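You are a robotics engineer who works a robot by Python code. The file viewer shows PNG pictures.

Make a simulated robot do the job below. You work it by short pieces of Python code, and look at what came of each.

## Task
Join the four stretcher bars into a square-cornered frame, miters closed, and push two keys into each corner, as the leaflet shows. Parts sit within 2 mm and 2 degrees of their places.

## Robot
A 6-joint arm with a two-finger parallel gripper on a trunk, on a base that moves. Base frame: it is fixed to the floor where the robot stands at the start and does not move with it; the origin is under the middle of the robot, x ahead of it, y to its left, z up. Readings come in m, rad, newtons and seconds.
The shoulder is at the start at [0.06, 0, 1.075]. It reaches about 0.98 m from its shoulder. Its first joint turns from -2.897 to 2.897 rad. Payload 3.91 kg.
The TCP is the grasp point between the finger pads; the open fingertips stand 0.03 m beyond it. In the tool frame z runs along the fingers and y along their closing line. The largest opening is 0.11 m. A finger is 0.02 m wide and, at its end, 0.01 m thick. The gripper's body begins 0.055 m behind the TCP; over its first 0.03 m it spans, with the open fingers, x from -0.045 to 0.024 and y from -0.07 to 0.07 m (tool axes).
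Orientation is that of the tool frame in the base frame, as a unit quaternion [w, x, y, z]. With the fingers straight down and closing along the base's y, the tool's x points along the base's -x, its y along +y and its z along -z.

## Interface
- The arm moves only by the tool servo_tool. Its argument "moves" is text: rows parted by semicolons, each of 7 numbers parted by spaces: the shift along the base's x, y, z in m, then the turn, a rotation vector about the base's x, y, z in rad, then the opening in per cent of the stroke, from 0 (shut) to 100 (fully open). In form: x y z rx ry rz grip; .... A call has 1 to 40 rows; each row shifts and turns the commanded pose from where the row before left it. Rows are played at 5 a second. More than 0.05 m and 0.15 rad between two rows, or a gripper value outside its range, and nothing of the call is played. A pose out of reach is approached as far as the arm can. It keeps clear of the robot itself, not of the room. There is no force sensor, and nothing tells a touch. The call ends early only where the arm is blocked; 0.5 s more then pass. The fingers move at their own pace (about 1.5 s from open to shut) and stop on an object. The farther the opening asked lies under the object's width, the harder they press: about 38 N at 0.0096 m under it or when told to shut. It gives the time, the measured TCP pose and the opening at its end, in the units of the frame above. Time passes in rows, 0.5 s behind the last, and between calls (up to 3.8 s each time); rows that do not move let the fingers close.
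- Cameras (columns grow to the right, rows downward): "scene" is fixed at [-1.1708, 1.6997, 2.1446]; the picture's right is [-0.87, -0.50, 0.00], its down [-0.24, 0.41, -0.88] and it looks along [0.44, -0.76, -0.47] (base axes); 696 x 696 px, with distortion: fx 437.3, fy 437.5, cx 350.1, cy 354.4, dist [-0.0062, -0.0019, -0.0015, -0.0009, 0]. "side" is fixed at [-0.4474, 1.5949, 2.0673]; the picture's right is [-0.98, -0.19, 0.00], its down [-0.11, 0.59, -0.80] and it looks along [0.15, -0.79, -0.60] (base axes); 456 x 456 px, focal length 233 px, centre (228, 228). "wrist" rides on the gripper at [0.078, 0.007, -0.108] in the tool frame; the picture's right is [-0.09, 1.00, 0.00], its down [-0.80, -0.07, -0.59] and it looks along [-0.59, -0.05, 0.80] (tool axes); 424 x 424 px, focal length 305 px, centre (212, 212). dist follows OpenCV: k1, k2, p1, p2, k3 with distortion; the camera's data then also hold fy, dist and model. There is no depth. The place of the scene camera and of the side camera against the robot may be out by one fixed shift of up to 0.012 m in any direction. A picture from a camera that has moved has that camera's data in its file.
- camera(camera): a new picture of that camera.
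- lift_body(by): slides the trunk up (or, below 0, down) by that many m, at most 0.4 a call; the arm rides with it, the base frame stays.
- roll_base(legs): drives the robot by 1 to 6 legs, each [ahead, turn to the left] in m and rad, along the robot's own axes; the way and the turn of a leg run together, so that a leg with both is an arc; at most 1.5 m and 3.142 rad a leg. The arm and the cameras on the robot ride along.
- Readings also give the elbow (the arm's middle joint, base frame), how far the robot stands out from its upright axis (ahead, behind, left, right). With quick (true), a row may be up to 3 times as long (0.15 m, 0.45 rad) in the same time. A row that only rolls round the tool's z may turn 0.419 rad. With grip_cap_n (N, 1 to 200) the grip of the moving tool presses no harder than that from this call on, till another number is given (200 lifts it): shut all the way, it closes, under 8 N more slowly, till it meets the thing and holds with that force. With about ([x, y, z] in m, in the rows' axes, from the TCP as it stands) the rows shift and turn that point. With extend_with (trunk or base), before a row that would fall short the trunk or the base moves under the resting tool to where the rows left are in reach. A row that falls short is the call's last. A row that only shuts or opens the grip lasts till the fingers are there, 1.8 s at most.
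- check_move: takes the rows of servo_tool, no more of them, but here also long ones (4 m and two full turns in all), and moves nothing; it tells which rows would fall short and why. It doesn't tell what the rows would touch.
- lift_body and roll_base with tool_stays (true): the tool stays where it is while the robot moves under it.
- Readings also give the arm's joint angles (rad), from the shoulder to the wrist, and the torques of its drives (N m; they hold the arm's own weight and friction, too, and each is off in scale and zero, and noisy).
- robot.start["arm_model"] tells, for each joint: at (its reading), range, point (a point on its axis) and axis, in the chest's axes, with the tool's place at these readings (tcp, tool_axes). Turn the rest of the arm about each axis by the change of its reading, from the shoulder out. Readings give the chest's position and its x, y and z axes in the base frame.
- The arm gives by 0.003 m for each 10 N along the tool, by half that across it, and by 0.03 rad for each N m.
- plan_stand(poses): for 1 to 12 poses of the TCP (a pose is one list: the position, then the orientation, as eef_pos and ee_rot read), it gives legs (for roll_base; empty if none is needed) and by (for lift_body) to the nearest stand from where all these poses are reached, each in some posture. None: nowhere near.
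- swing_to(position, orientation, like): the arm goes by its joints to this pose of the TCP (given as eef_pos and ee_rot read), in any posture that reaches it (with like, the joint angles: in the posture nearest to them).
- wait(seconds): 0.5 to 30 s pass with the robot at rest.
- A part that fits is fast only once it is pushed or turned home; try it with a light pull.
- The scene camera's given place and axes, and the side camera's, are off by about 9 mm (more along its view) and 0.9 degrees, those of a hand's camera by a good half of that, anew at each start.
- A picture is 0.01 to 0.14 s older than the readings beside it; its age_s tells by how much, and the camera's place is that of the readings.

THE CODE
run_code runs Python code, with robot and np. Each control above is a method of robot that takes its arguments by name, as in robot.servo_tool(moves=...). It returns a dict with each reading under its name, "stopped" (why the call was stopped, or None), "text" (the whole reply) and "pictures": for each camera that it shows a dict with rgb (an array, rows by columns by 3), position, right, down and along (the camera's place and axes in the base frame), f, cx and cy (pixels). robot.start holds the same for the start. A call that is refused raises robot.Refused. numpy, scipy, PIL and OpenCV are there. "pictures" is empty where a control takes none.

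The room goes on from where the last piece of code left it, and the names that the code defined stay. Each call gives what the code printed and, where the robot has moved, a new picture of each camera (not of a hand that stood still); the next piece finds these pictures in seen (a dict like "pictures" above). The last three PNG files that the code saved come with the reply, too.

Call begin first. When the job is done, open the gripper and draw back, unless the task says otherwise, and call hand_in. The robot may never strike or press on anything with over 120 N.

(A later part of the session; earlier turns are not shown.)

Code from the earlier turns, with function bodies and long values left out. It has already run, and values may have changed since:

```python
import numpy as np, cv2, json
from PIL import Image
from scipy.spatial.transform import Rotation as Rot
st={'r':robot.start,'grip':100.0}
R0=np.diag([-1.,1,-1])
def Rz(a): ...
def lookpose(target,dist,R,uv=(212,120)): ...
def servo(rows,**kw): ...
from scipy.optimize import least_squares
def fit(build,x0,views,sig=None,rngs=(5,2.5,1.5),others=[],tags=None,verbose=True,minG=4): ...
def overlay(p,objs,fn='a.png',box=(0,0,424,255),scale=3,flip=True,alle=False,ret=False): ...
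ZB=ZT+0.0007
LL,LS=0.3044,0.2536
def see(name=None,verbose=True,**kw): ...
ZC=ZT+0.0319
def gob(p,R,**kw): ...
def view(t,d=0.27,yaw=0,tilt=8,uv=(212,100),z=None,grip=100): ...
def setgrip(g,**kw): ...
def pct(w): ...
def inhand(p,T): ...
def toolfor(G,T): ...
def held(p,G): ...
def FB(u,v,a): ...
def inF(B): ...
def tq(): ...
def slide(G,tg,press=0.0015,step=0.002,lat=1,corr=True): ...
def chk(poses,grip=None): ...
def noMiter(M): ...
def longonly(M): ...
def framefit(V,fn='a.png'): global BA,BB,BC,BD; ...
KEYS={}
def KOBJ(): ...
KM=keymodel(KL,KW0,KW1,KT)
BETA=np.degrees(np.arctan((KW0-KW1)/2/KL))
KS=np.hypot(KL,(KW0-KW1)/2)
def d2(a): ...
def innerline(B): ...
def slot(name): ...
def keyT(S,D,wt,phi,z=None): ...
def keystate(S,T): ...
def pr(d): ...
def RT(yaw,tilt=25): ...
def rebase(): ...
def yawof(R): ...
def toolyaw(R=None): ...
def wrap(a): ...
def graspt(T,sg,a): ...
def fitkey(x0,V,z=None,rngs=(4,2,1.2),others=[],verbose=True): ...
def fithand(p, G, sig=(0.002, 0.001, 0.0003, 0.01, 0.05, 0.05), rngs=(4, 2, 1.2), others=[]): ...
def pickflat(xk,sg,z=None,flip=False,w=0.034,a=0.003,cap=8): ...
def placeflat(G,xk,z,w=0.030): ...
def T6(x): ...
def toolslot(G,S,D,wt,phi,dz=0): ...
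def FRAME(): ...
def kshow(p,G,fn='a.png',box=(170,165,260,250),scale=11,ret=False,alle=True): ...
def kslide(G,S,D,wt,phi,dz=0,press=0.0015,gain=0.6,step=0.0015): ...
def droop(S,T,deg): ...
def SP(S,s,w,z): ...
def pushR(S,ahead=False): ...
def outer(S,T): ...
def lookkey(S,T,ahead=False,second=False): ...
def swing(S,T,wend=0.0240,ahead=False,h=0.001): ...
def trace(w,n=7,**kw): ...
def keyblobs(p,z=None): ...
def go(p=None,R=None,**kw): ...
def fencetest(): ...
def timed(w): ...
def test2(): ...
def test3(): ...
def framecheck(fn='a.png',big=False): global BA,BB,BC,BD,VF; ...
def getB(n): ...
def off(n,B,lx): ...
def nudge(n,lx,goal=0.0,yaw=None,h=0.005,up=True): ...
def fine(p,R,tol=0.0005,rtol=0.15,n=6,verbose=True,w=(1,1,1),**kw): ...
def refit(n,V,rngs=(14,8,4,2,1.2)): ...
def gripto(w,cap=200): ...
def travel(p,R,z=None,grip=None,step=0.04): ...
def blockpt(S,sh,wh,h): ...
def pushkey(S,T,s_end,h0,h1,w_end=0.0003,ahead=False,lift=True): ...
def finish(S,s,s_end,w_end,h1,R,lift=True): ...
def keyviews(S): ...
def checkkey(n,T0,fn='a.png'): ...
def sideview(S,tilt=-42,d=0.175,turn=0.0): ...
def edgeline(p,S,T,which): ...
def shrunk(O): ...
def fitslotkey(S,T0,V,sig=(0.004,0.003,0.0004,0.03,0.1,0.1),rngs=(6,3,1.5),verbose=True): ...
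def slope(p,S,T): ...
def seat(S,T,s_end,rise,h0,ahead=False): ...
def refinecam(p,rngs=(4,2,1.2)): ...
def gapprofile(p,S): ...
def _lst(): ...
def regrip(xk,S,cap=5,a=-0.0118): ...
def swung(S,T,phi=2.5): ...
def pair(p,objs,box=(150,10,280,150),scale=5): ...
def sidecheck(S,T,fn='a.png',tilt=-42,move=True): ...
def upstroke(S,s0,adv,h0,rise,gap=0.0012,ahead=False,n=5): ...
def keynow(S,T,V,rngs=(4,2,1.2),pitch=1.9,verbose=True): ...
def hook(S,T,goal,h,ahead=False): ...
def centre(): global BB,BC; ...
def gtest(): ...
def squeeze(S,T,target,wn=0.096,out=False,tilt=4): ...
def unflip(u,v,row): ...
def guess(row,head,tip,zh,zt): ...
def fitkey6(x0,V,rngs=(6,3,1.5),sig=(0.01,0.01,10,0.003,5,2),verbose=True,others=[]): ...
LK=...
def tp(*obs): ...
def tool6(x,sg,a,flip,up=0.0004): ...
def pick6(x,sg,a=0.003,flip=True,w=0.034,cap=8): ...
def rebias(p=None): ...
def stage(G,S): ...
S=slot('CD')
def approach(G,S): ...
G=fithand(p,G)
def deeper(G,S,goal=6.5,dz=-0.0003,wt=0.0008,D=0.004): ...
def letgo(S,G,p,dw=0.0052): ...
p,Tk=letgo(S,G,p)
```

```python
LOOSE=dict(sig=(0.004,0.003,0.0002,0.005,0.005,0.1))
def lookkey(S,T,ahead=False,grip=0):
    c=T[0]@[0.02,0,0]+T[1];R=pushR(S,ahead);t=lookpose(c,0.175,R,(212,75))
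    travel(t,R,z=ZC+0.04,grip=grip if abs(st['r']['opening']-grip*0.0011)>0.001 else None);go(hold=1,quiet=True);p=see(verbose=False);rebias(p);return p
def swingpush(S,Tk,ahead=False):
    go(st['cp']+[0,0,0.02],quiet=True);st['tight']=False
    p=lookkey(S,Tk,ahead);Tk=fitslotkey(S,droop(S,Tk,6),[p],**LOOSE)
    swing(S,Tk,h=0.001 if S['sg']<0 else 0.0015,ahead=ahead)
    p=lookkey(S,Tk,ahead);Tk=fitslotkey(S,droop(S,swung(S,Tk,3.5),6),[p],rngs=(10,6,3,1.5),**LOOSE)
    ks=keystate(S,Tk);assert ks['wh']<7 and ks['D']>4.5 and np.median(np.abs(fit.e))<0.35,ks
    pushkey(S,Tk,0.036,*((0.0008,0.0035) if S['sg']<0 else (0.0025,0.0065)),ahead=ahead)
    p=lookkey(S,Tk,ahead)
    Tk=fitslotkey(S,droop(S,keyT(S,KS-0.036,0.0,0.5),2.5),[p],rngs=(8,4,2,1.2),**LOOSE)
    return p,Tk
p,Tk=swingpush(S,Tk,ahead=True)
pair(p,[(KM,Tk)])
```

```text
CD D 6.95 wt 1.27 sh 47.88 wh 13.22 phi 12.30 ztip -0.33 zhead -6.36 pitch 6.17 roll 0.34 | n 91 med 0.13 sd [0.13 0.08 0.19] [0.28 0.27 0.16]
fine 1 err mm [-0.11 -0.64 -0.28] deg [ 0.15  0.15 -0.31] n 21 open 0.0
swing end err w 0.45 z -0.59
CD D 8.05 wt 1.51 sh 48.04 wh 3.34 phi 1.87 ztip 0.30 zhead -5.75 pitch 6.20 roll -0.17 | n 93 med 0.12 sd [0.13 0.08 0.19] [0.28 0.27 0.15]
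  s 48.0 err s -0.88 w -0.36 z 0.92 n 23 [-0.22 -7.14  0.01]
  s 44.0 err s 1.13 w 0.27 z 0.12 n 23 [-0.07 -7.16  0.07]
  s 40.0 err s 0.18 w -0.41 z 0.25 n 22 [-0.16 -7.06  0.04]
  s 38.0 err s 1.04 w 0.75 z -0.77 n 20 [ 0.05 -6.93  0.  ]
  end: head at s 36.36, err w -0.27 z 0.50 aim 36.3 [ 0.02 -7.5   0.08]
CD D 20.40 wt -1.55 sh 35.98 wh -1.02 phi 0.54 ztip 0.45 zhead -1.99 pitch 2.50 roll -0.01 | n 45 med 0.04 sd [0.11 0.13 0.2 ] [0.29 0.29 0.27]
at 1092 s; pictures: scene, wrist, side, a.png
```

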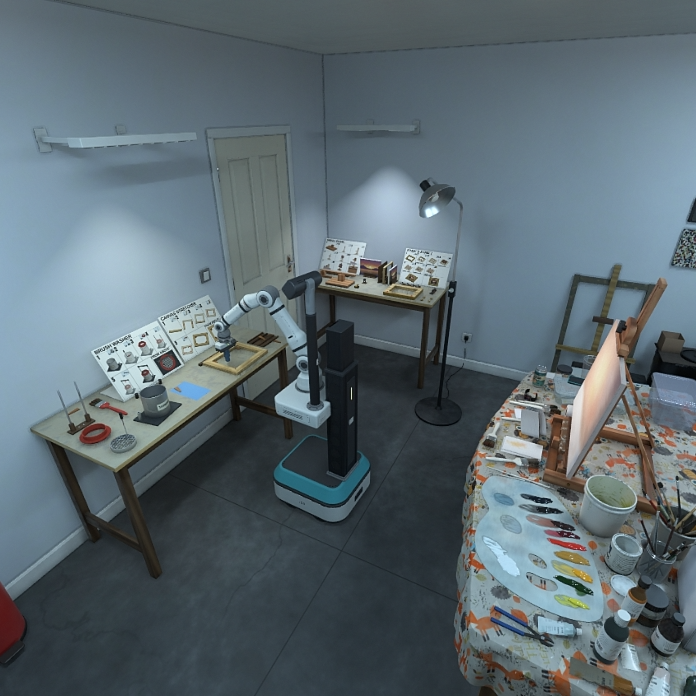

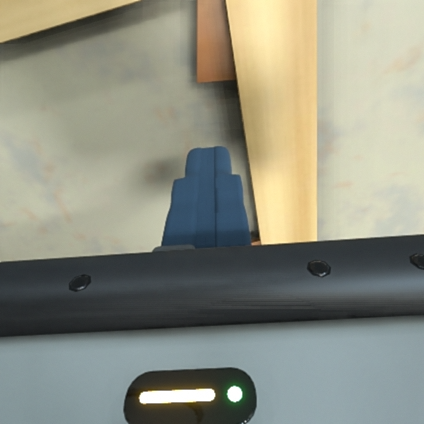

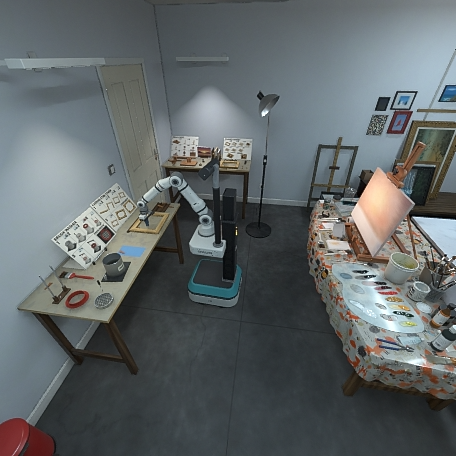

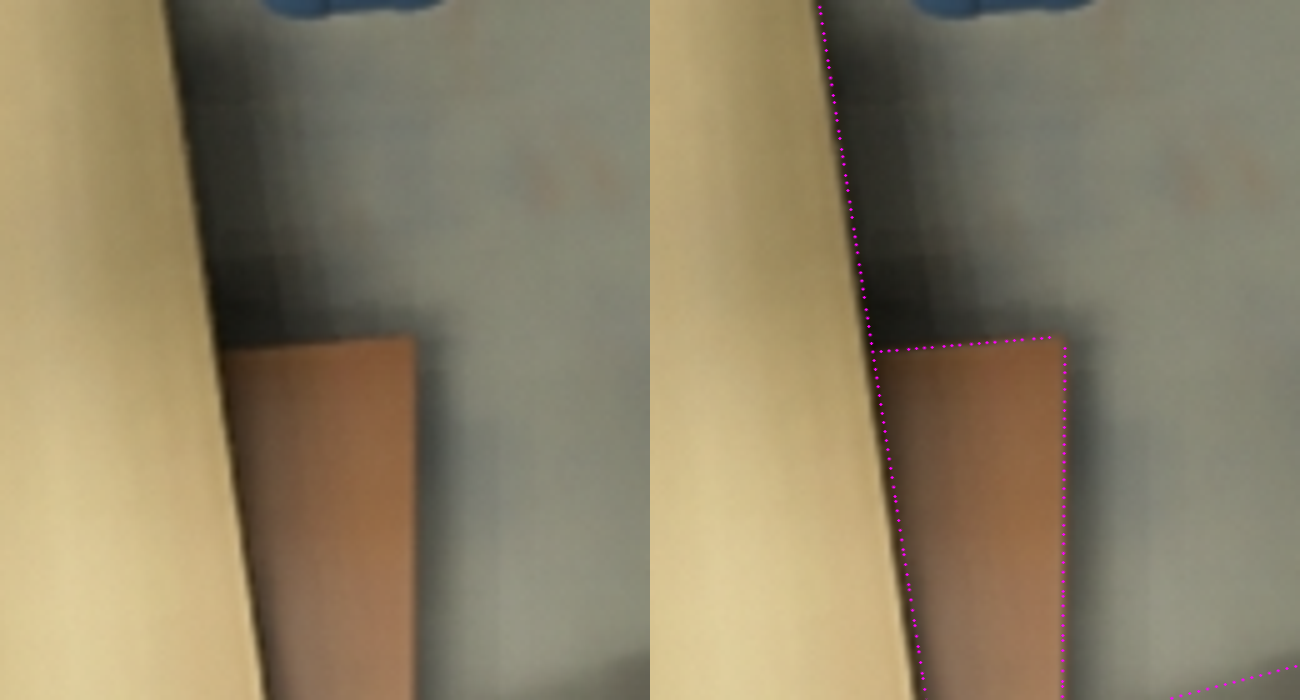

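```python
def fcheck():
    framecheck();centre()
    print('  '.join('%s %s'%(n,[round(off(n,getB(n),lx),2) for lx in (-Lh,0,Lh)]) for n,Lh in (('B',LS/2),('C',LS/2),('D',LL/2))))
    for n in list(KEYS):
        v=VF[{'AC':2,'AB':3,'CD':1,'BD':0}[''.join(sorted(n))]];S=slot(n)
        try: KEYS[n]=keynow(S,KEYS[n],[v],rngs=(5,2.5,1.2))
        except Exception as e: print(n,'no fit',e)
    im=Image.open('a.png');im.resize((im.width*3//4,im.height*3//4),Image.LANCZOS).save('a.png')
KEYS['CD']=Tk
fcheck()
```

```text
A [-0.45  2.9  89.93] B [-127.61 -149.86    0.05] C [-127.23  155.78  179.66] D [-254.      2.99  -90.47] size 253.55 305.64
B [0.27, 0.16, 0.05]  C [-0.27, 0.48, 1.23]  D [-1.36, -0.1, 1.15]
CA D 25.78 wt -0.23 sh 30.63 wh -0.18 phi 0.05 ztip 0.42 zhead -1.44 pitch 1.90 roll -0.00 | n 48 med 0.10 sd [0.13 0.18 0.2 ] [0.29 0.28 0.37]
BA D 24.93 wt 0.22 sh 31.48 wh 0.30 phi 0.08 ztip 0.40 zhead -1.49 pitch 1.92 roll -0.01 | n 48 med 0.15 sd [0.12 0.21 0.2 ] [0.29 0.29 0.39]
CD D 20.93 wt 0.62 sh 35.48 wh 0.94 phi 0.33 ztip 0.35 zhead -1.51 pitch 1.90 roll 0.01 | n 28 med 0.08 sd [0.17 0.2  0.2 ] [0.29 0.29 0.4 ]
at 1100 s; pictures: scene, wrist, side, a.png
```

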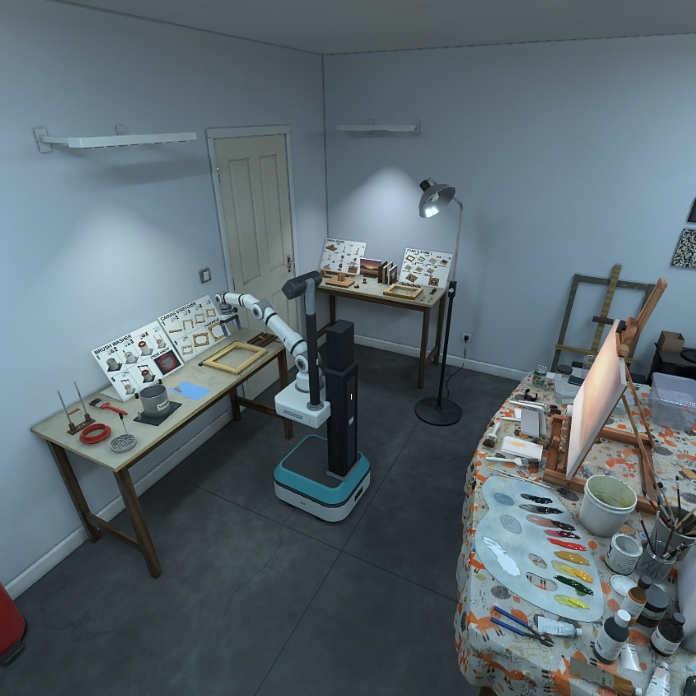

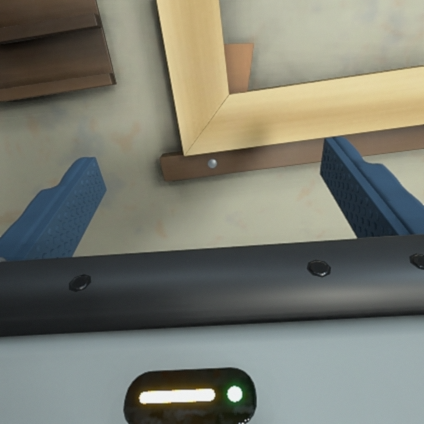

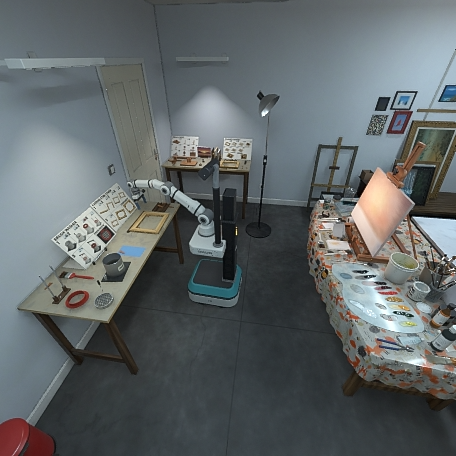

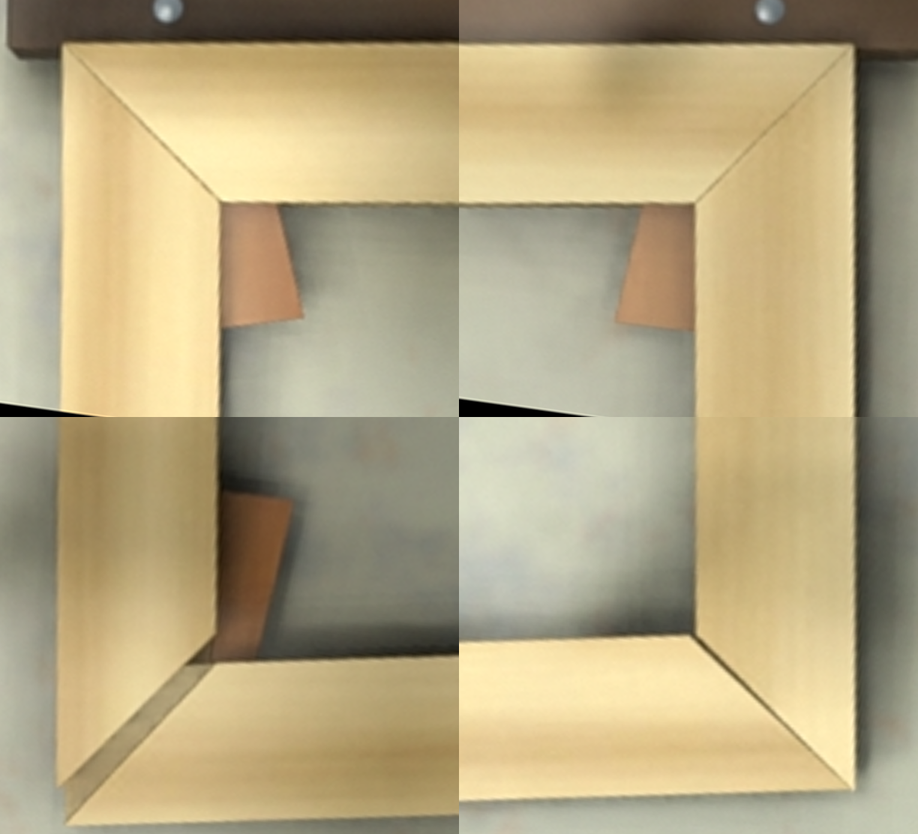

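```python
BD=FB(-0.2575,0.0029,-88.6);refit('D',VF[:2],rngs=(10,6,3,1.5));BDout=BD.copy()
print([round(off('D',BD,lx),2) for lx in (-LL/2,-0.11,0,LL/2)])
S=slot('CD');print(pr(keystate(S,KEYS['CD'])))
BD=FB(-0.2537,0.0029,-90.0);Sn=slot('CD');BD=BDout.copy();print(pr(keystate(Sn,KEYS['CD'])))
class Clamp:
    def __init__(c,S,out=False,tilt=2):
        b=np.radians(BETA);c.S=S;c.ax=np.cos(b)*S['es']+np.sin(b)*S['ew'];c.n1=-np.sin(b)*S['es']+np.cos(b)*S['ew']
        fw=c.n1 if out else -c.n1;R=Rz(np.degrees(np.arctan2(fw[1],fw[0])))@R0;c.sig=np.sign(R[:,1]@c.ax)
        c.R=Rot.from_rotvec(np.cross([0,0,1],c.ax)*np.radians(tilt)).as_matrix()@R
    def state(c,t,R,o):
        "where the rear pad puts the head, its side clearance, its tip height, and the front pad's gap to the bar"
        S=c.S;P=t+R@[0,c.sig*o/2,0.0312];h=P[2]-ZB;P=P+R[:,2]*((ZB+S['h']-0.0016-P[2])/R[2,2])
        sh=((P-S['O'])@c.ax)/np.cos(np.radians(BETA));side=(P-S['O'])@S['ew']-0.0099
        g=[]
        for x in (-0.0099,0.0099):
            Q=t+R@[x,-c.sig*o/2,0.0312];g+=[(Q-S['O'])@S['es'],(Q+R[:,2]*((ZB+0.019-Q[2])/R[2,2])-S['O'])@S['es']]
        return np.array([sh,side,h,-0.0381-max(g)])
    def solve(c,sh,h,gap,side=0.003):
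        f=lambda x:(c.state(x[:3],c.R,x[3])-[sh,side,h,gap])*1000
        x=least_squares(f,np.r_[SP(c.S,0,0.01,ZC),0.08],x_scale=0.001).x;return x[:3],x[3]
    def tell(c,p,tag=''):
        v=c.state(p['t'],p['Rt'],st['r']['opening'])*1000;print('  %s open %.1f head %.2f side %.2f h %.2f gap %.2f n %d'%(tag,st['r']['opening']*1000,*v,p['nm']),tq()[[0,2,4]]);return v
C=Clamp(Sn);t,o=C.solve(0.0318,0.002,0.0002);print(t,o,toolyaw(C.R))
```

```text
D [-257.69    2.91  -88.34] med 0.11 356
[7.99, 6.77, 3.59, -0.81]
D 12.96 wt 0.62 sh 43.44 wh 0.94 phi 0.33 ztip 0.35 zhead -1.51 pitch 1.90 roll 0.01
D 20.28 wt 0.62 sh 36.13 wh 0.94 phi 0.33 ztip 0.35 zhead -1.51 pitch 1.90 roll 0.01
[0.499  0.1066 0.8534] 0.07064973849687012 85.68183453690793
at 1100 s; pictures: none, as the robot has not moved
```

```python
def clampfinal(C,t,o,o0,steps):
    travel(t+[0,0,0.04],C.R,z=ZC+0.045,grip=pct(o0),step=0.03);rebias()
    fine(t+[0,0,0.022],C.R,tol=0.001,rtol=0.4,n=3,verbose=False)
    p=fine(t,C.R,tol=0.0007,rtol=0.4,n=3,step=0.006);C.tell(p,'start')
    for w in steps:
        setgrip(pct(w),grip_cap_n=200);p=see(verbose=False);C.tell(p)
    st['pq']=p;setgrip(pct(steps[-1]+0.008));st['tight']=False
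    go(st['cp']+[0,0,0.035],step=0.012,quiet=True,hold=1)
    return see(verbose=False)
p=clampfinal(C,t,o,0.093,[0.0855,0.0805,0.0757,o+0.0002])
BD=FB(-0.2537,0.0029,-90.0);KEYS['CD']=keyT(Sn,KS-0.0318,0,0)
fcheck()
```

```text
fine 2 err mm [-0.15 -0.06  0.67] deg [-0.1   0.24 -0.09] n 12 open 0.0929
  start open 92.9 head 42.73 side 4.48 h 2.10 gap 11.48 n 12 [-0.22 -7.02 -0.03]
   open 86.0 head 39.35 side 3.87 h 1.89 gap 7.93 n 13 [-0.08 -6.8   0.04]
   open 81.6 head 37.11 side 3.48 h 1.93 gap 5.77 n 13 [-0.12 -7.16 -0.04]
   open 75.4 head 33.72 side 3.19 h 2.52 gap 2.98 n 15 [-0.36 -7.01  0.11]
   open 70.4 head 31.26 side 2.84 h 2.50 gap 0.44 n 15 [-0.07 -7.17  0.05]
A [-0.38  2.9  89.97] B [-127.23 -150.      0.09] C [-127.22  155.79  179.65] D [-253.95    2.91  -90.08] size 253.57 305.79
B [0.5, 0.3, 0.1]  C [-0.28, 0.49, 1.26]  D [-0.37, -0.15, 0.07]
CA D 25.81 wt -0.17 sh 30.59 wh -0.07 phi 0.10 ztip 0.41 zhead -1.46 pitch 1.92 roll 0.00 | n 49 med 0.13 sd [0.12 0.18 0.2 ] [0.29 0.28 0.36]
BA D 24.91 wt 0.26 sh 31.50 wh 0.25 phi -0.01 ztip 0.40 zhead -1.47 pitch 1.91 roll -0.00 | n 48 med 0.17 sd [0.16 0.21 0.2 ] [0.29 0.29 0.4 ]
CD D 26.74 wt 0.52 sh 29.67 wh 0.79 phi 0.27 ztip 0.46 zhead -1.42 pitch 1.92 roll -0.01 | n 39 med 0.17 sd [0.14 0.24 0.2 ] [0.29 0.29 0.46]
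at 1121 s; pictures: scene, wrist, side, a.png
```

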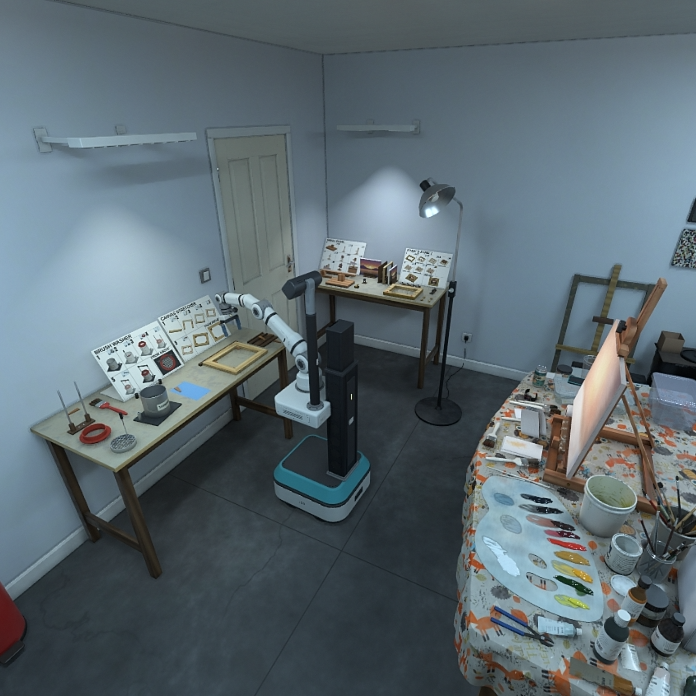

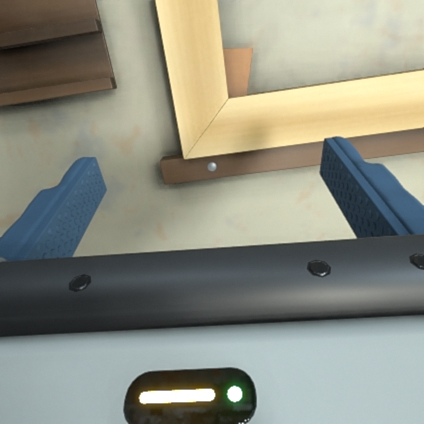

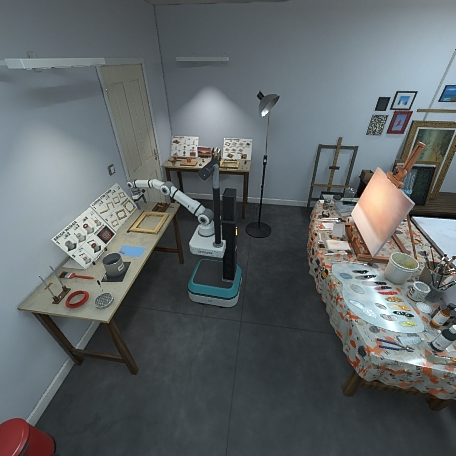

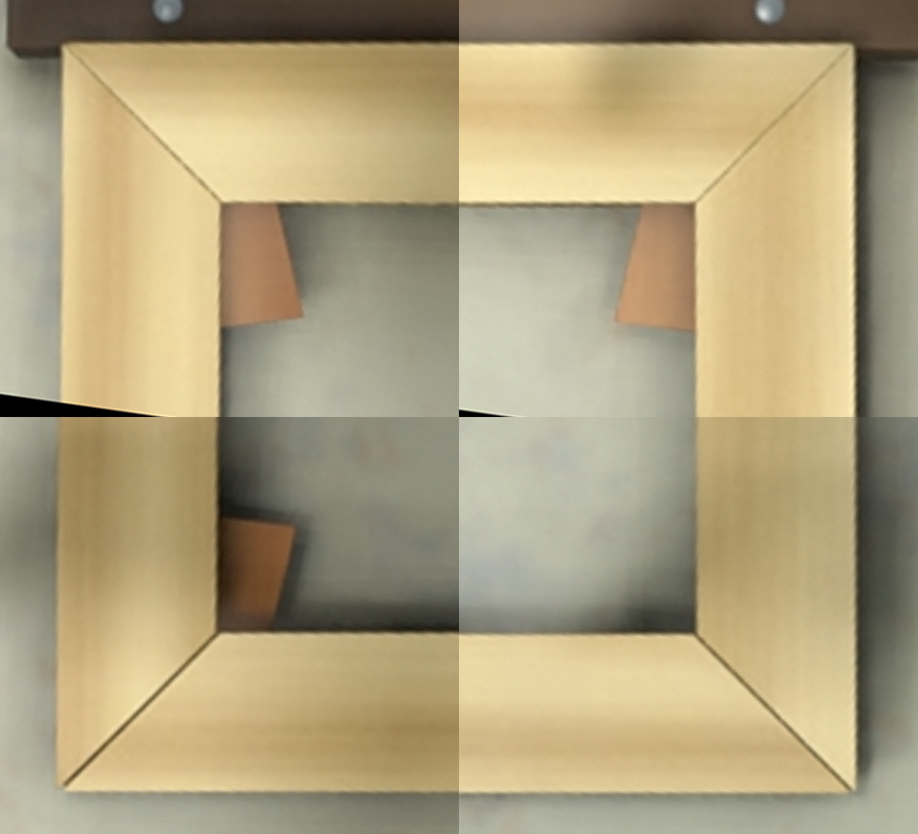

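```python
S=slot('CD');Tk=KEYS.pop('CD');st['tight']=False
Tk=hook(S,Tk,0.0325,0.0015);KEYS['CD']=Tk
S=slot('CA');Tk=KEYS.pop('CA')
go(st['cp']+[0,0,0.02],quiet=True)
p=lookkey(S,Tk);Tk=keynow(S,Tk,[p])
Tk=hook(S,Tk,0.0325,0.006);KEYS['CA']=Tk
go(st['cp']+[0,0,0.02],quiet=True);travel([0.6,0.1,0.93],R0)
framecheck(big=True);fcheck()
```

```text
fine 3 err mm [-0.72  0.22  0.95] deg [ 0.03 -0.25  0.12] n 17 open 0.0
CD D 26.92 wt 0.34 sh 29.49 wh 0.11 phi -0.24 ztip 0.44 zhead -1.41 pitch 1.89 roll -0.01 | n 32 med 0.06 sd [0.15 0.21 0.2 ] [0.28 0.28 0.47]
   gap 2.03 h 1.23 finger s 17.2 [ 0.17 -6.86 -0.12]
CD D 26.42 wt -0.14 sh 29.99 wh -0.67 phi -0.54 ztip 0.42 zhead -1.40 pitch 1.86 roll -0.02 | n 31 med 0.13 sd [0.15 0.26 0.2 ] [0.29 0.28 0.45]
   gap 0.54 h 1.52 finger s 19.2 [-0.41 -7.25  0.  ]
CD D 25.57 wt 0.12 sh 30.84 wh 0.05 phi -0.08 ztip 0.41 zhead -1.45 pitch 1.90 roll -0.01 | n 12 med 0.03 sd [0.16 1.   0.2 ] [0.29 0.29 0.61]
   gap -0.90 h 1.62 finger s 20.8 [-0.35 -7.44  0.06]
CD D 24.72 wt 0.09 sh 31.69 wh 0.13 phi 0.04 ztip 0.39 zhead -1.47 pitch 1.90 roll 0.00 | n 12 med 0.04 sd [0.16 1.   0.2 ] [0.29 0.29 0.6 ]
   gap -0.90 h 0.81 finger s 22.3 [ 0.   -7.57 -0.03]
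CD D 24.14 wt 0.05 sh 32.27 wh 0.13 phi 0.08 ztip 0.39 zhead -1.47 pitch 1.90 roll 0.01 | n 12 med 0.05 sd [0.16 1.   0.2 ] [0.29 0.29 0.6 ]
   gap -1.44 h 1.69 finger s 23.8 [-0.51 -7.1   0.  ]
CD D 23.52 wt 0.56 sh 32.89 wh 0.74 phi 0.18 ztip 0.37 zhead -1.50 pitch 1.91 roll 0.01 | n 21 med 0.07 sd [0.17 0.39 0.2 ] [0.29 0.29 0.57]
   gap -2.62 h 1.25 finger s 27.0 [-0.05 -7.36 -0.03]
CA D 25.82 wt 0.00 sh 30.58 wh -0.02 phi -0.02 ztip 0.35 zhead -1.58 pitch 1.98 roll 0.00 | n 71 med 0.19 sd [0.07 0.13 0.19] [0.29 0.28 0.26]
fine 2 err mm [ 0.36  0.4  -0.4 ] deg [-0.34  0.22 -0.22] n 13 open 0.0
CA D 25.54 wt -0.15 sh 30.87 wh 0.34 phi 0.49 ztip 0.43 zhead -1.45 pitch 1.92 roll -0.02 | n 32 med 0.15 sd [0.15 0.19 0.2 ] [0.28 0.29 0.43]
   gap 0.80 h 5.19 finger s 17.1 [ 0.02 -8.27  0.02]
CA D 25.54 wt -0.04 sh 30.86 wh 0.12 phi 0.16 ztip 0.42 zhead -1.43 pitch 1.90 roll -0.02 | n 13 med 0.17 sd [0.16 1.   0.2 ] [0.29 0.29 0.6 ]
   gap -0.02 h 5.21 finger s 18.2 [ 0.01 -8.49  0.07]
CA D 25.45 wt -0.56 sh 30.96 wh -0.53 phi 0.04 ztip 0.43 zhead -1.43 pitch 1.90 roll -0.01 | n 26 med 0.12 sd [0.16 0.23 0.2 ] [0.29 0.29 0.59]
   gap -0.31 h 4.79 finger s 20.0 [-0.38 -7.92  0.  ]
CA D 25.03 wt 0.55 sh 31.38 wh 0.52 phi -0.03 ztip 0.40 zhead -1.46 pitch 1.90 roll -0.00 | n 33 med 0.20 sd [0.16 0.26 0.2 ] [0.29 0.29 0.51]
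   gap -2.00 h 5.35 finger s 22.4 [-0.07 -7.99  0.  ]
CA D 24.65 wt 0.14 sh 31.75 wh 0.03 phi -0.12 ztip 0.40 zhead -1.46 pitch 1.90 roll 0.02 | n 29 med 0.26 sd [0.17 0.35 0.2 ] [0.29 0.29 0.55]
   gap -2.14 h 5.00 finger s 23.5 [ 0.29 -7.93 -0.04]
CA D 23.96 wt -0.44 sh 32.45 wh -0.38 phi 0.06 ztip 0.39 zhead -1.47 pitch 1.90 roll -0.02 | n 35 med 0.25 sd [0.17 0.3  0.2 ] [0.29 0.29 0.55]
   gap -2.18 h 6.26 finger s 25.6 [ 0.31 -7.95  0.02]
CA D 23.64 wt -0.79 sh 32.77 wh -0.81 phi -0.02 ztip 0.40 zhead -1.46 pitch 1.90 roll -0.00 | n 30 med 0.19 sd [0.18 0.29 0.2 ] [0.29 0.29 0.56]
   gap -2.01 h 4.99 finger s 29.0 [-0.13 -8.71  0.04]
A [-0.45  2.9  89.93] B [-127.17 -150.      0.14] C [-127.02  158.72  179.59] D [-253.91    2.91  -90.12] size 253.46 308.72
A [-0.42  2.9  89.94] B [-127.16 -149.91    0.13] C [-127.02  158.76  179.6 ] D [-253.92    2.91  -90.05] size 253.5 308.67
B [0.5, 0.21, -0.08]  C [2.57, 3.46, 4.35]  D [-0.32, -0.18, -0.04]
BA D 24.95 wt 0.17 sh 31.46 wh 0.28 phi 0.11 ztip 0.40 zhead -1.49 pitch 1.92 roll -0.01 | n 48 med 0.14 sd [0.12 0.21 0.2 ] [0.29 0.29 0.39]
CD D 23.08 wt 0.33 sh 33.33 wh 0.62 phi 0.30 ztip 0.36 zhead -1.51 pitch 1.92 roll -0.00 | n 43 med 0.08 sd [0.14 0.19 0.2 ] [0.29 0.28 0.38]
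CA D 23.57 wt -0.22 sh 32.84 wh -0.35 phi -0.13 ztip 0.37 zhead -1.52 pitch 1.93 roll 0.00 | n 52 med 0.17 sd [0.14 0.16 0.2 ] [0.29 0.29 0.35]
at 1175 s; pictures: scene, wrist, side, a.png
```

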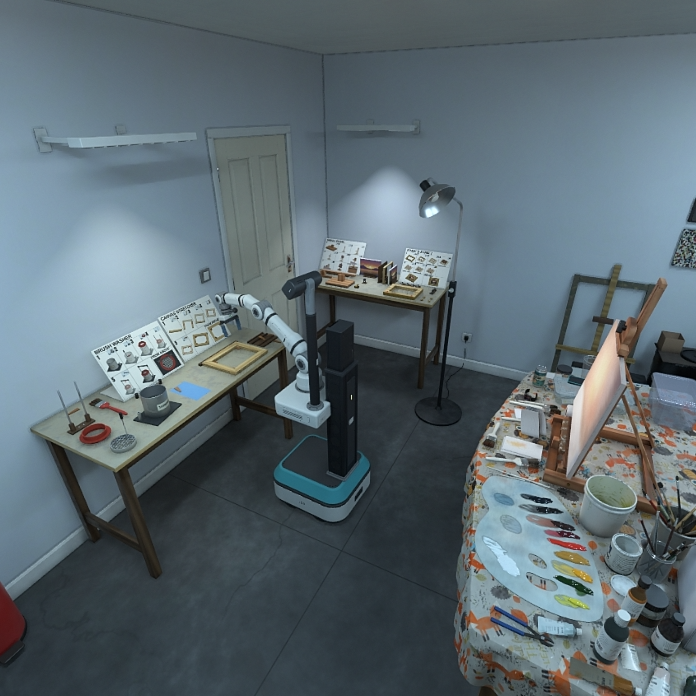

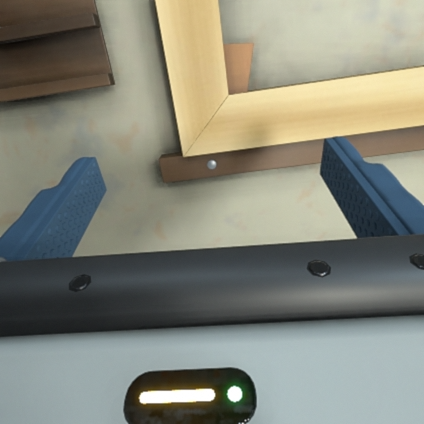

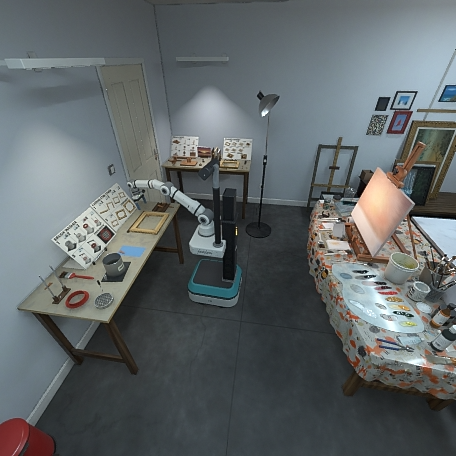

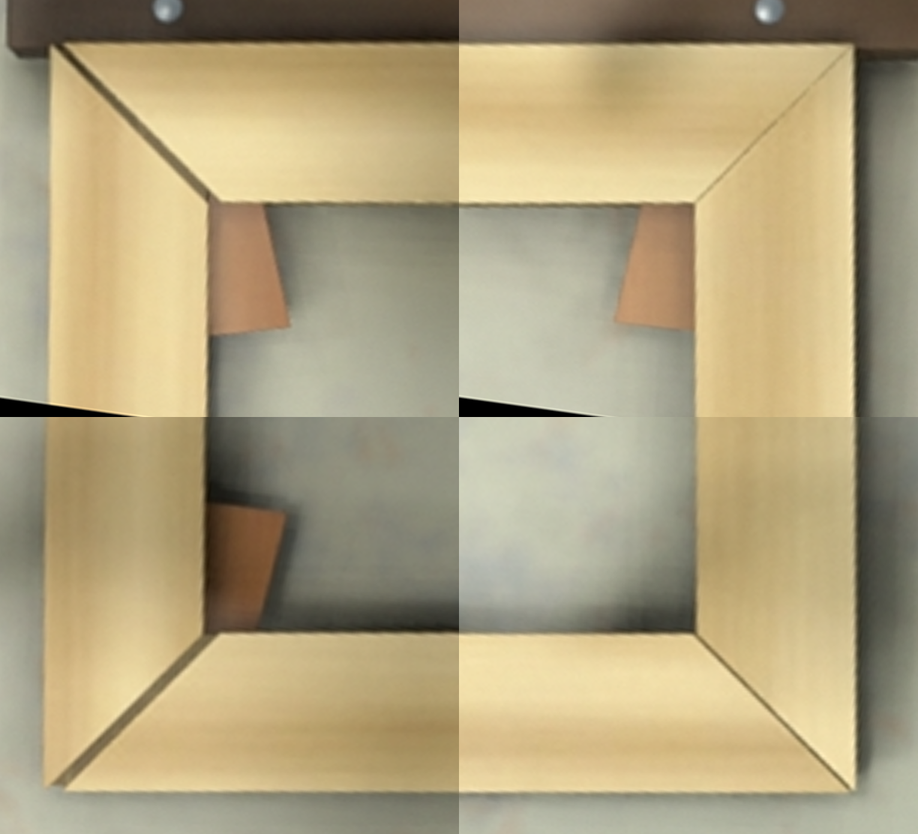

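```python
st['tight']=False
nudge('C',0.012,goal=-0.1)
nudge('B',-0.085,goal=-0.15)
fcheck()
```

```text
nudge C steps 2 finger -0.08 out at lx -0.28, ends -0.51 -0.09
nudge B steps 3 finger 0.15 out at lx -0.09, ends -0.19 0.43
A [-0.34  2.9  89.95] B [-127.17 -149.73   -0.01] C [-127.19  154.74  179.79] D [-254.21    2.92  -89.99] size 253.87 304.47
B [0.01, 0.03, 0.05]  C [-1.02, -0.56, -0.1]  D [0.14, 0.11, 0.07]
BA D 24.90 wt 0.22 sh 31.51 wh 0.26 phi 0.04 ztip 0.41 zhead -1.46 pitch 1.91 roll 0.00 | n 48 med 0.17 sd [0.16 0.21 0.2 ] [0.29 0.29 0.4 ]
CD D 23.11 wt -0.28 sh 33.30 wh -0.23 phi 0.06 ztip 0.39 zhead -1.47 pitch 1.90 roll -0.00 | n 26 med 0.08 sd [0.15 0.26 0.2 ] [0.29 0.29 0.48]
CA D 23.05 wt -0.29 sh 33.35 wh -0.21 phi 0.08 ztip 0.35 zhead -1.55 pitch 1.94 roll 0.00 | n 51 med 0.20 sd [0.13 0.17 0.2 ] [0.29 0.29 0.35]
at 1202 s; pictures: scene, wrist, side, a.png
```

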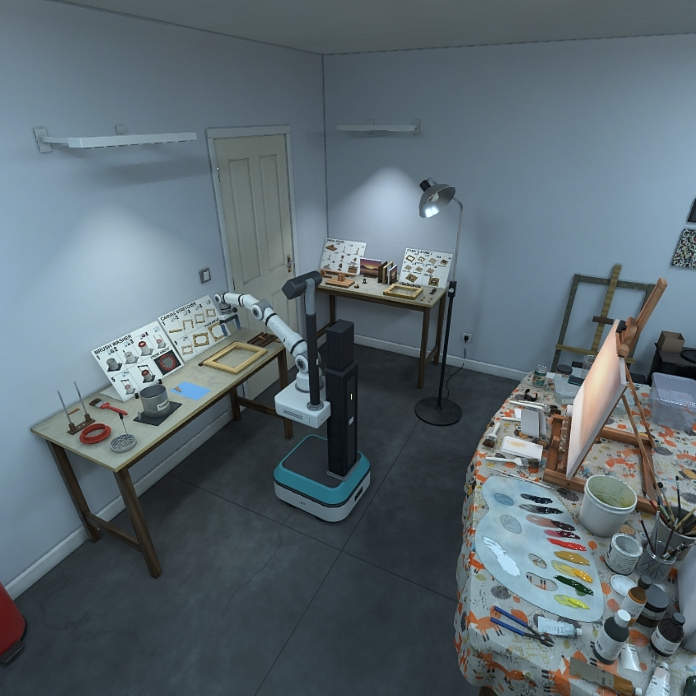

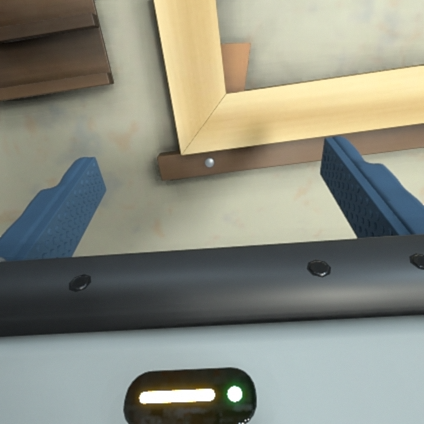

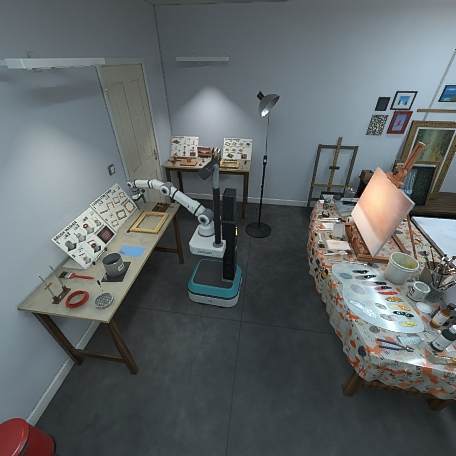

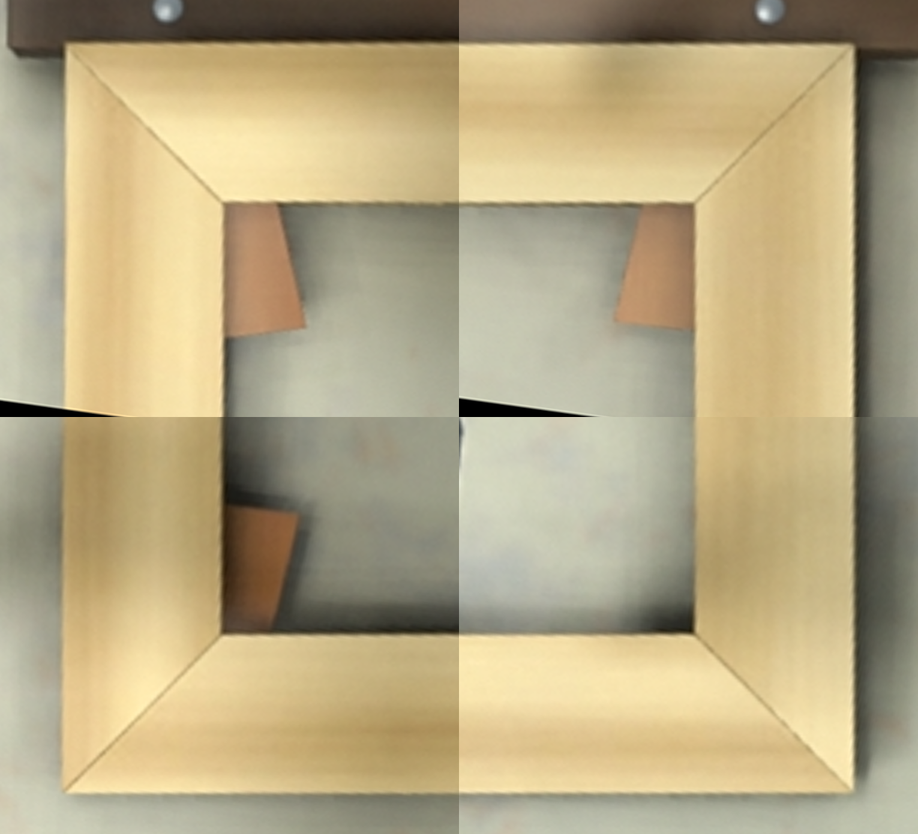

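```python
def rake(S,T,target,h0,rise,ahead=False,w_end=0.0004,first=True,last=True):
    "one rising stroke of the shut fingertips against the key's head, from a measured start"
    ks=keystate(S,T);s0=ks['sh']/1000;w0=max(ks['wh']/1000,0.0004);R=pushR(S,ahead)
    a=blockpt(S,s0+0.004,w0,h0)
    if first:
        travel(a+[0,0,0.03],R,z=ZC+0.03,grip=0,step=0.025);rebias()
        fine(a+[0,0,0.024-h0],R,tol=0.001,rtol=0.4,n=2,verbose=False)
    fine(a,R,tol=0.0006,rtol=0.4,n=3,step=0.006,verbose=False)
    gob(blockpt(S,s0+0.0017,w0,h0),R,hold=1);p=see(verbose=False)
    if p['nm']<8: refinecam(p)
    cur=p['t'];act=(cur-S['O'])@S['es']-0.0084;hs=cur[2]-ZC
    pts=[blockpt(S,min(act,s0+0.0002),w0,max(hs,h0)+0.0002)];L=s0-target;n=max(2,int(np.ceil(L/0.0018)))
    for f in np.linspace(0,1,n+1)[1:]: pts.append(blockpt(S,s0-L*f,w0+(w_end-w0)*f,h0+0.0002+rise*f**0.85))
    rows=[]
    for q in pts: rows.append([*(q-cur),0,0,0,0]);cur=q
    servo(rows);p=see(verbose=False)
    if p['nm']<8: refinecam(p)
    end=(p['t']-S['O'])@S['es']-0.0084
    print('  stroke from %.2f h %.2f to %.2f h %.2f w %.2f n %d'%(act*1000,hs*1000,end*1000,(p['t'][2]-ZC)*1000,((p['t']-S['O'])@S['ew']-0.0131)*1000,p['nm']),tq()[[0,2,4]])
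    go(st['cp']+0.004*S['es']+0.0005*S['ew'],step=0.003,quiet=True)
    if last: go(st['cp']+[0,0,0.03],step=0.012,quiet=True)
    return end
def seatkey(n,target=0.0320,lim=32.5):
    S=slot(n);T=KEYS.pop(n);ahead=(n[1]=='D')
    for i in range(3):
        if keystate(S,T)['sh']<lim: break
        L=keystate(S,T)['sh']/1000-target
        rake(S,T,target+(0.0002 if L>0.002 else 0),0.001 if S['sg']<0 else 0.005,min(0.0025,0.0007+0.5*L),ahead)
        p=lookkey(S,T,ahead);T=keynow(S,keyT(S,KS-target,0,0),[p])
    KEYS[n]=T
st['tight']=False
seatkey('CA');seatkey('CD')
go(st['cp']+[0,0,0.02],quiet=True);fcheck()
```

```text
stroke from 34.97 h 4.85 to 32.78 h 5.54 w 0.33 n 30 [-0.12 -8.3   0.02]
CA D 23.71 wt -0.56 sh 32.69 wh -0.59 phi -0.03 ztip 0.37 zhead -1.52 pitch 1.93 roll 0.00 | n 74 med 0.09 sd [0.06 0.11 0.19] [0.29 0.28 0.22]
  stroke from 34.17 h 5.19 to 31.65 h 5.52 w 2.08 n 27 [ 0.11 -8.41  0.03]
CA D 24.63 wt -0.85 sh 31.78 wh -0.81 phi 0.03 ztip 0.46 zhead -1.37 pitch 1.86 roll -0.01 | n 73 med 0.10 sd [0.07 0.11 0.19] [0.29 0.28 0.22]
  stroke from 34.16 h 1.12 to 32.38 h 1.88 w 0.85 n 18 [-0.31 -6.93  0.02]
CD D 24.17 wt -0.44 sh 32.24 wh -0.16 phi 0.28 ztip 0.42 zhead -1.40 pitch 1.86 roll 0.00 | n 63 med 0.07 sd [0.11 0.12 0.19] [0.29 0.28 0.24]
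A [-0.39  2.9  89.94] B [-127.27 -149.66   -0.06] C [-127.27  154.9   179.92] D [-254.3     2.93  -89.93] size 253.91 304.56
B [-0.17, -0.04, 0.09]  C [-0.58, -0.4, -0.22]  D [0.37, 0.2, 0.02]
BA D 24.92 wt 0.30 sh 31.49 wh 0.31 phi 0.01 ztip 0.39 zhead -1.49 pitch 1.93 roll -0.01 | n 48 med 0.11 sd [0.12 0.21 0.2 ] [0.29 0.29 0.39]
CA D 24.46 wt -0.26 sh 31.95 wh -0.18 phi 0.09 ztip 0.37 zhead -1.53 pitch 1.94 roll 0.00 | n 50 med 0.21 sd [0.14 0.19 0.2 ] [0.29 0.29 0.36]
CD D 24.00 wt 0.55 sh 32.40 wh 0.83 phi 0.28 ztip 0.39 zhead -1.48 pitch 1.91 roll -0.00 | n 40 med 0.11 sd [0.14 0.2  0.2 ] [0.29 0.29 0.41]
at 1243 s; pictures: scene, wrist, side, a.png
```

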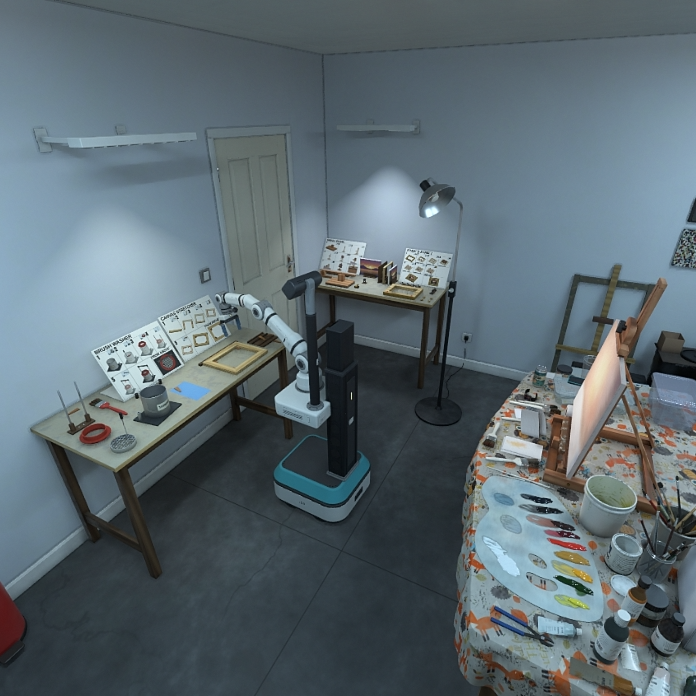

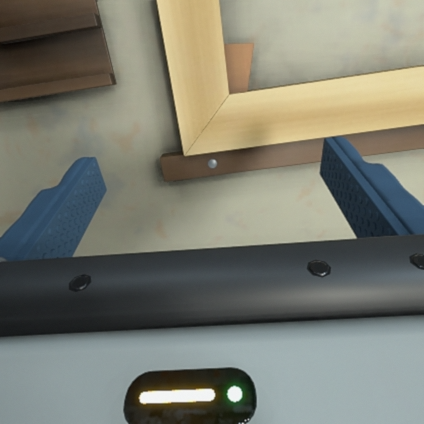

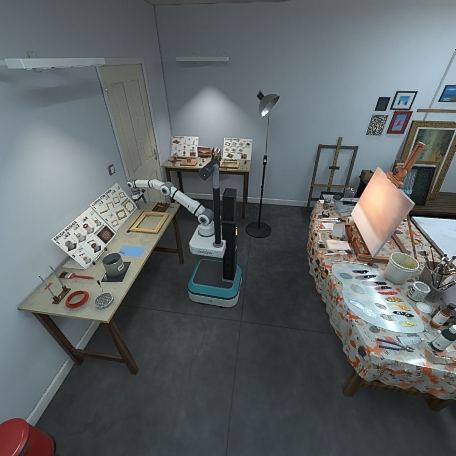

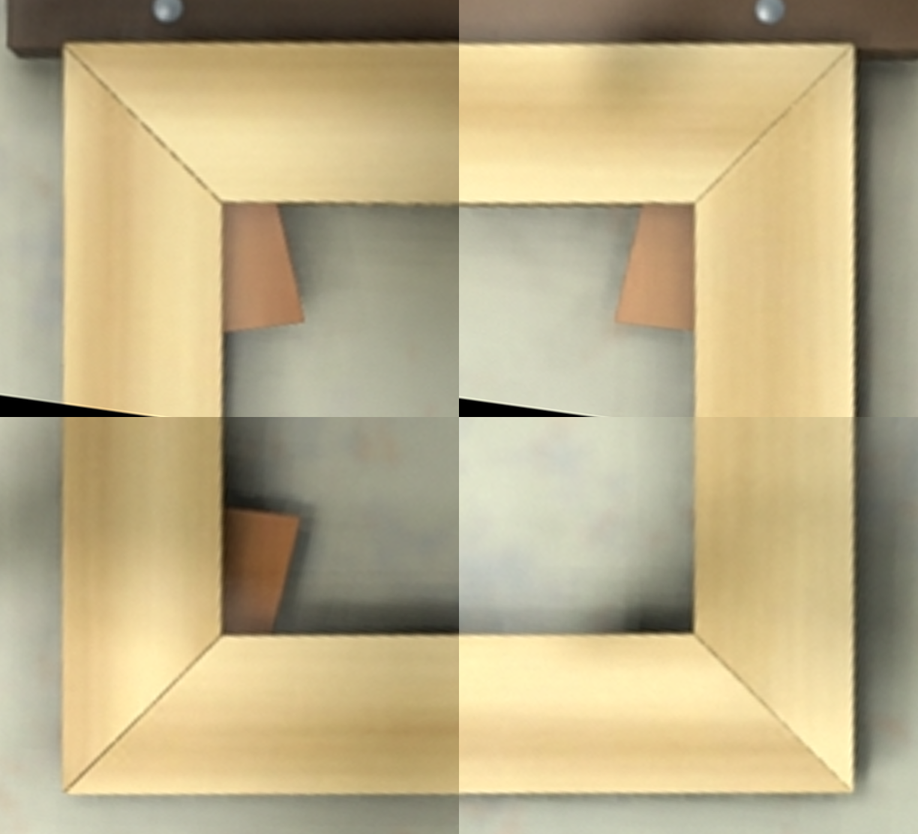

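```python
def pick6(x,sg,a=0.003,flip=True,w=0.034,cap=8,up=0.0005):
    tight=(0.01,0.01,10,0.0002,0.3,0.3)
    t,R,n=tool6(x,sg,a,flip,up)
    travel(t+0.05*n,R,grip=pct(w),z=ZC+0.06);rebias()
    p=fine(t+0.02*n,R,tol=0.001,rtol=0.4,n=2,verbose=False)
    x=fitkey6(x,[p],rngs=(4,2,1.2),sig=tight);t,R,n=tool6(x,sg,a,flip,up);print('nm',p['nm'])
    assert np.median(np.abs(fit.e))<0.35 and len(fit.e)>40
    fine(t+0.003*n,R,tol=0.0008,rtol=0.4,n=3,verbose=False,step=0.01)
    p=fine(t,R,tol=0.0005,rtol=0.5,n=3,w=(0.4,0.4,1))
    setgrip(0,grip_cap_n=cap);o=setgrip(0);st['tight']=False
    p=see(verbose=False);x=fitkey6(x,[p],rngs=(4,2,1.2),sig=(0.01,0.01,10,0.0002,1,0.5));print('open',o,'tips above plane %.2f'%(((p['t']-t)@n+up)*1000))
    G=inhand(p,T6(x))
    go(st['cp']+0.01*n,step=0.005,quiet=True);go(st['cp']+[0,0,0.035],step=0.012,quiet=True,hold=1)
    p=see(verbose=False);rebias(p);G=fithand(p,G)
    return p,G
travel([0.56,-0.25,0.95],R0,z=0.95)
VR2=[view((0.55,-0.30),0.22,tilt=14,yaw=0,z=ZB)]
xb=LK['b'].copy();xb[3]=ZB;xb[4:]=0
xb=fitkey6(xb,VR2,sig=(0.01,0.01,10,0.0001,0.1,0.1))
for k in 'cd': fitkey6(LK[k],VR2,sig=(0.01,0.01,10,0.0001,0.1,0.1))
assert np.abs(xb-LK['b'])[:2].max()<0.003
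p,G=pick6(xb,-1,a=0.0115)
overlay(p,[(KM,held(p,G))],box=(130,20,300,200),scale=3)
```

```text
key [ 0.5452 -0.3002] yaw 177.0 zhead -0.02 ztip -0.03 pitch -0.0 roll -0.0 n 80 med 0.19 sd [0.11 0.11 0.21 0.1  0.1  0.1 ]
key [ 0.6506 -0.279 ] yaw 176.7 zhead 14.34 ztip 2.11 pitch -12.6 roll 0.4 n 67 med 0.19 sd [0.15 0.14 0.23 0.1  0.1  0.1 ]
key [ 0.6312 -0.3442] yaw 177.2 zhead 2.65 ztip 14.81 pitch 12.5 roll 0.6 n 65 med 0.30 sd [0.19 0.13 0.26 0.1  0.1  0.1 ]
key [ 0.5452 -0.3001] yaw 176.9 zhead -0.15 ztip -0.24 pitch -0.1 roll -0.0 n 104 med 0.30 sd [0.13 0.13 0.19 0.19 0.3  0.3 ]
nm 20
fine 2 err mm [ 0.34  0.7  -0.49] deg [-0.07  0.09  0.22] n 19 open 0.0342
key [ 0.5444 -0.2993] yaw 178.0 zhead -0.33 ztip -0.36 pitch -0.0 roll 0.0 n 94 med 0.14 sd [0.15 0.11 0.16 0.17 0.57 0.48]
open 0.0202 tips above plane 0.17
  in hand: shift mm [ 0.19  0.19 -0.14] roll,pitch,yaw [ 0.04  2.77 -0.09] n 95 med 0.06 sd [0.14 0.08 0.23] [0.54 0.76 0.13]
at 1257 s; pictures: scene, wrist, side, a.png
```

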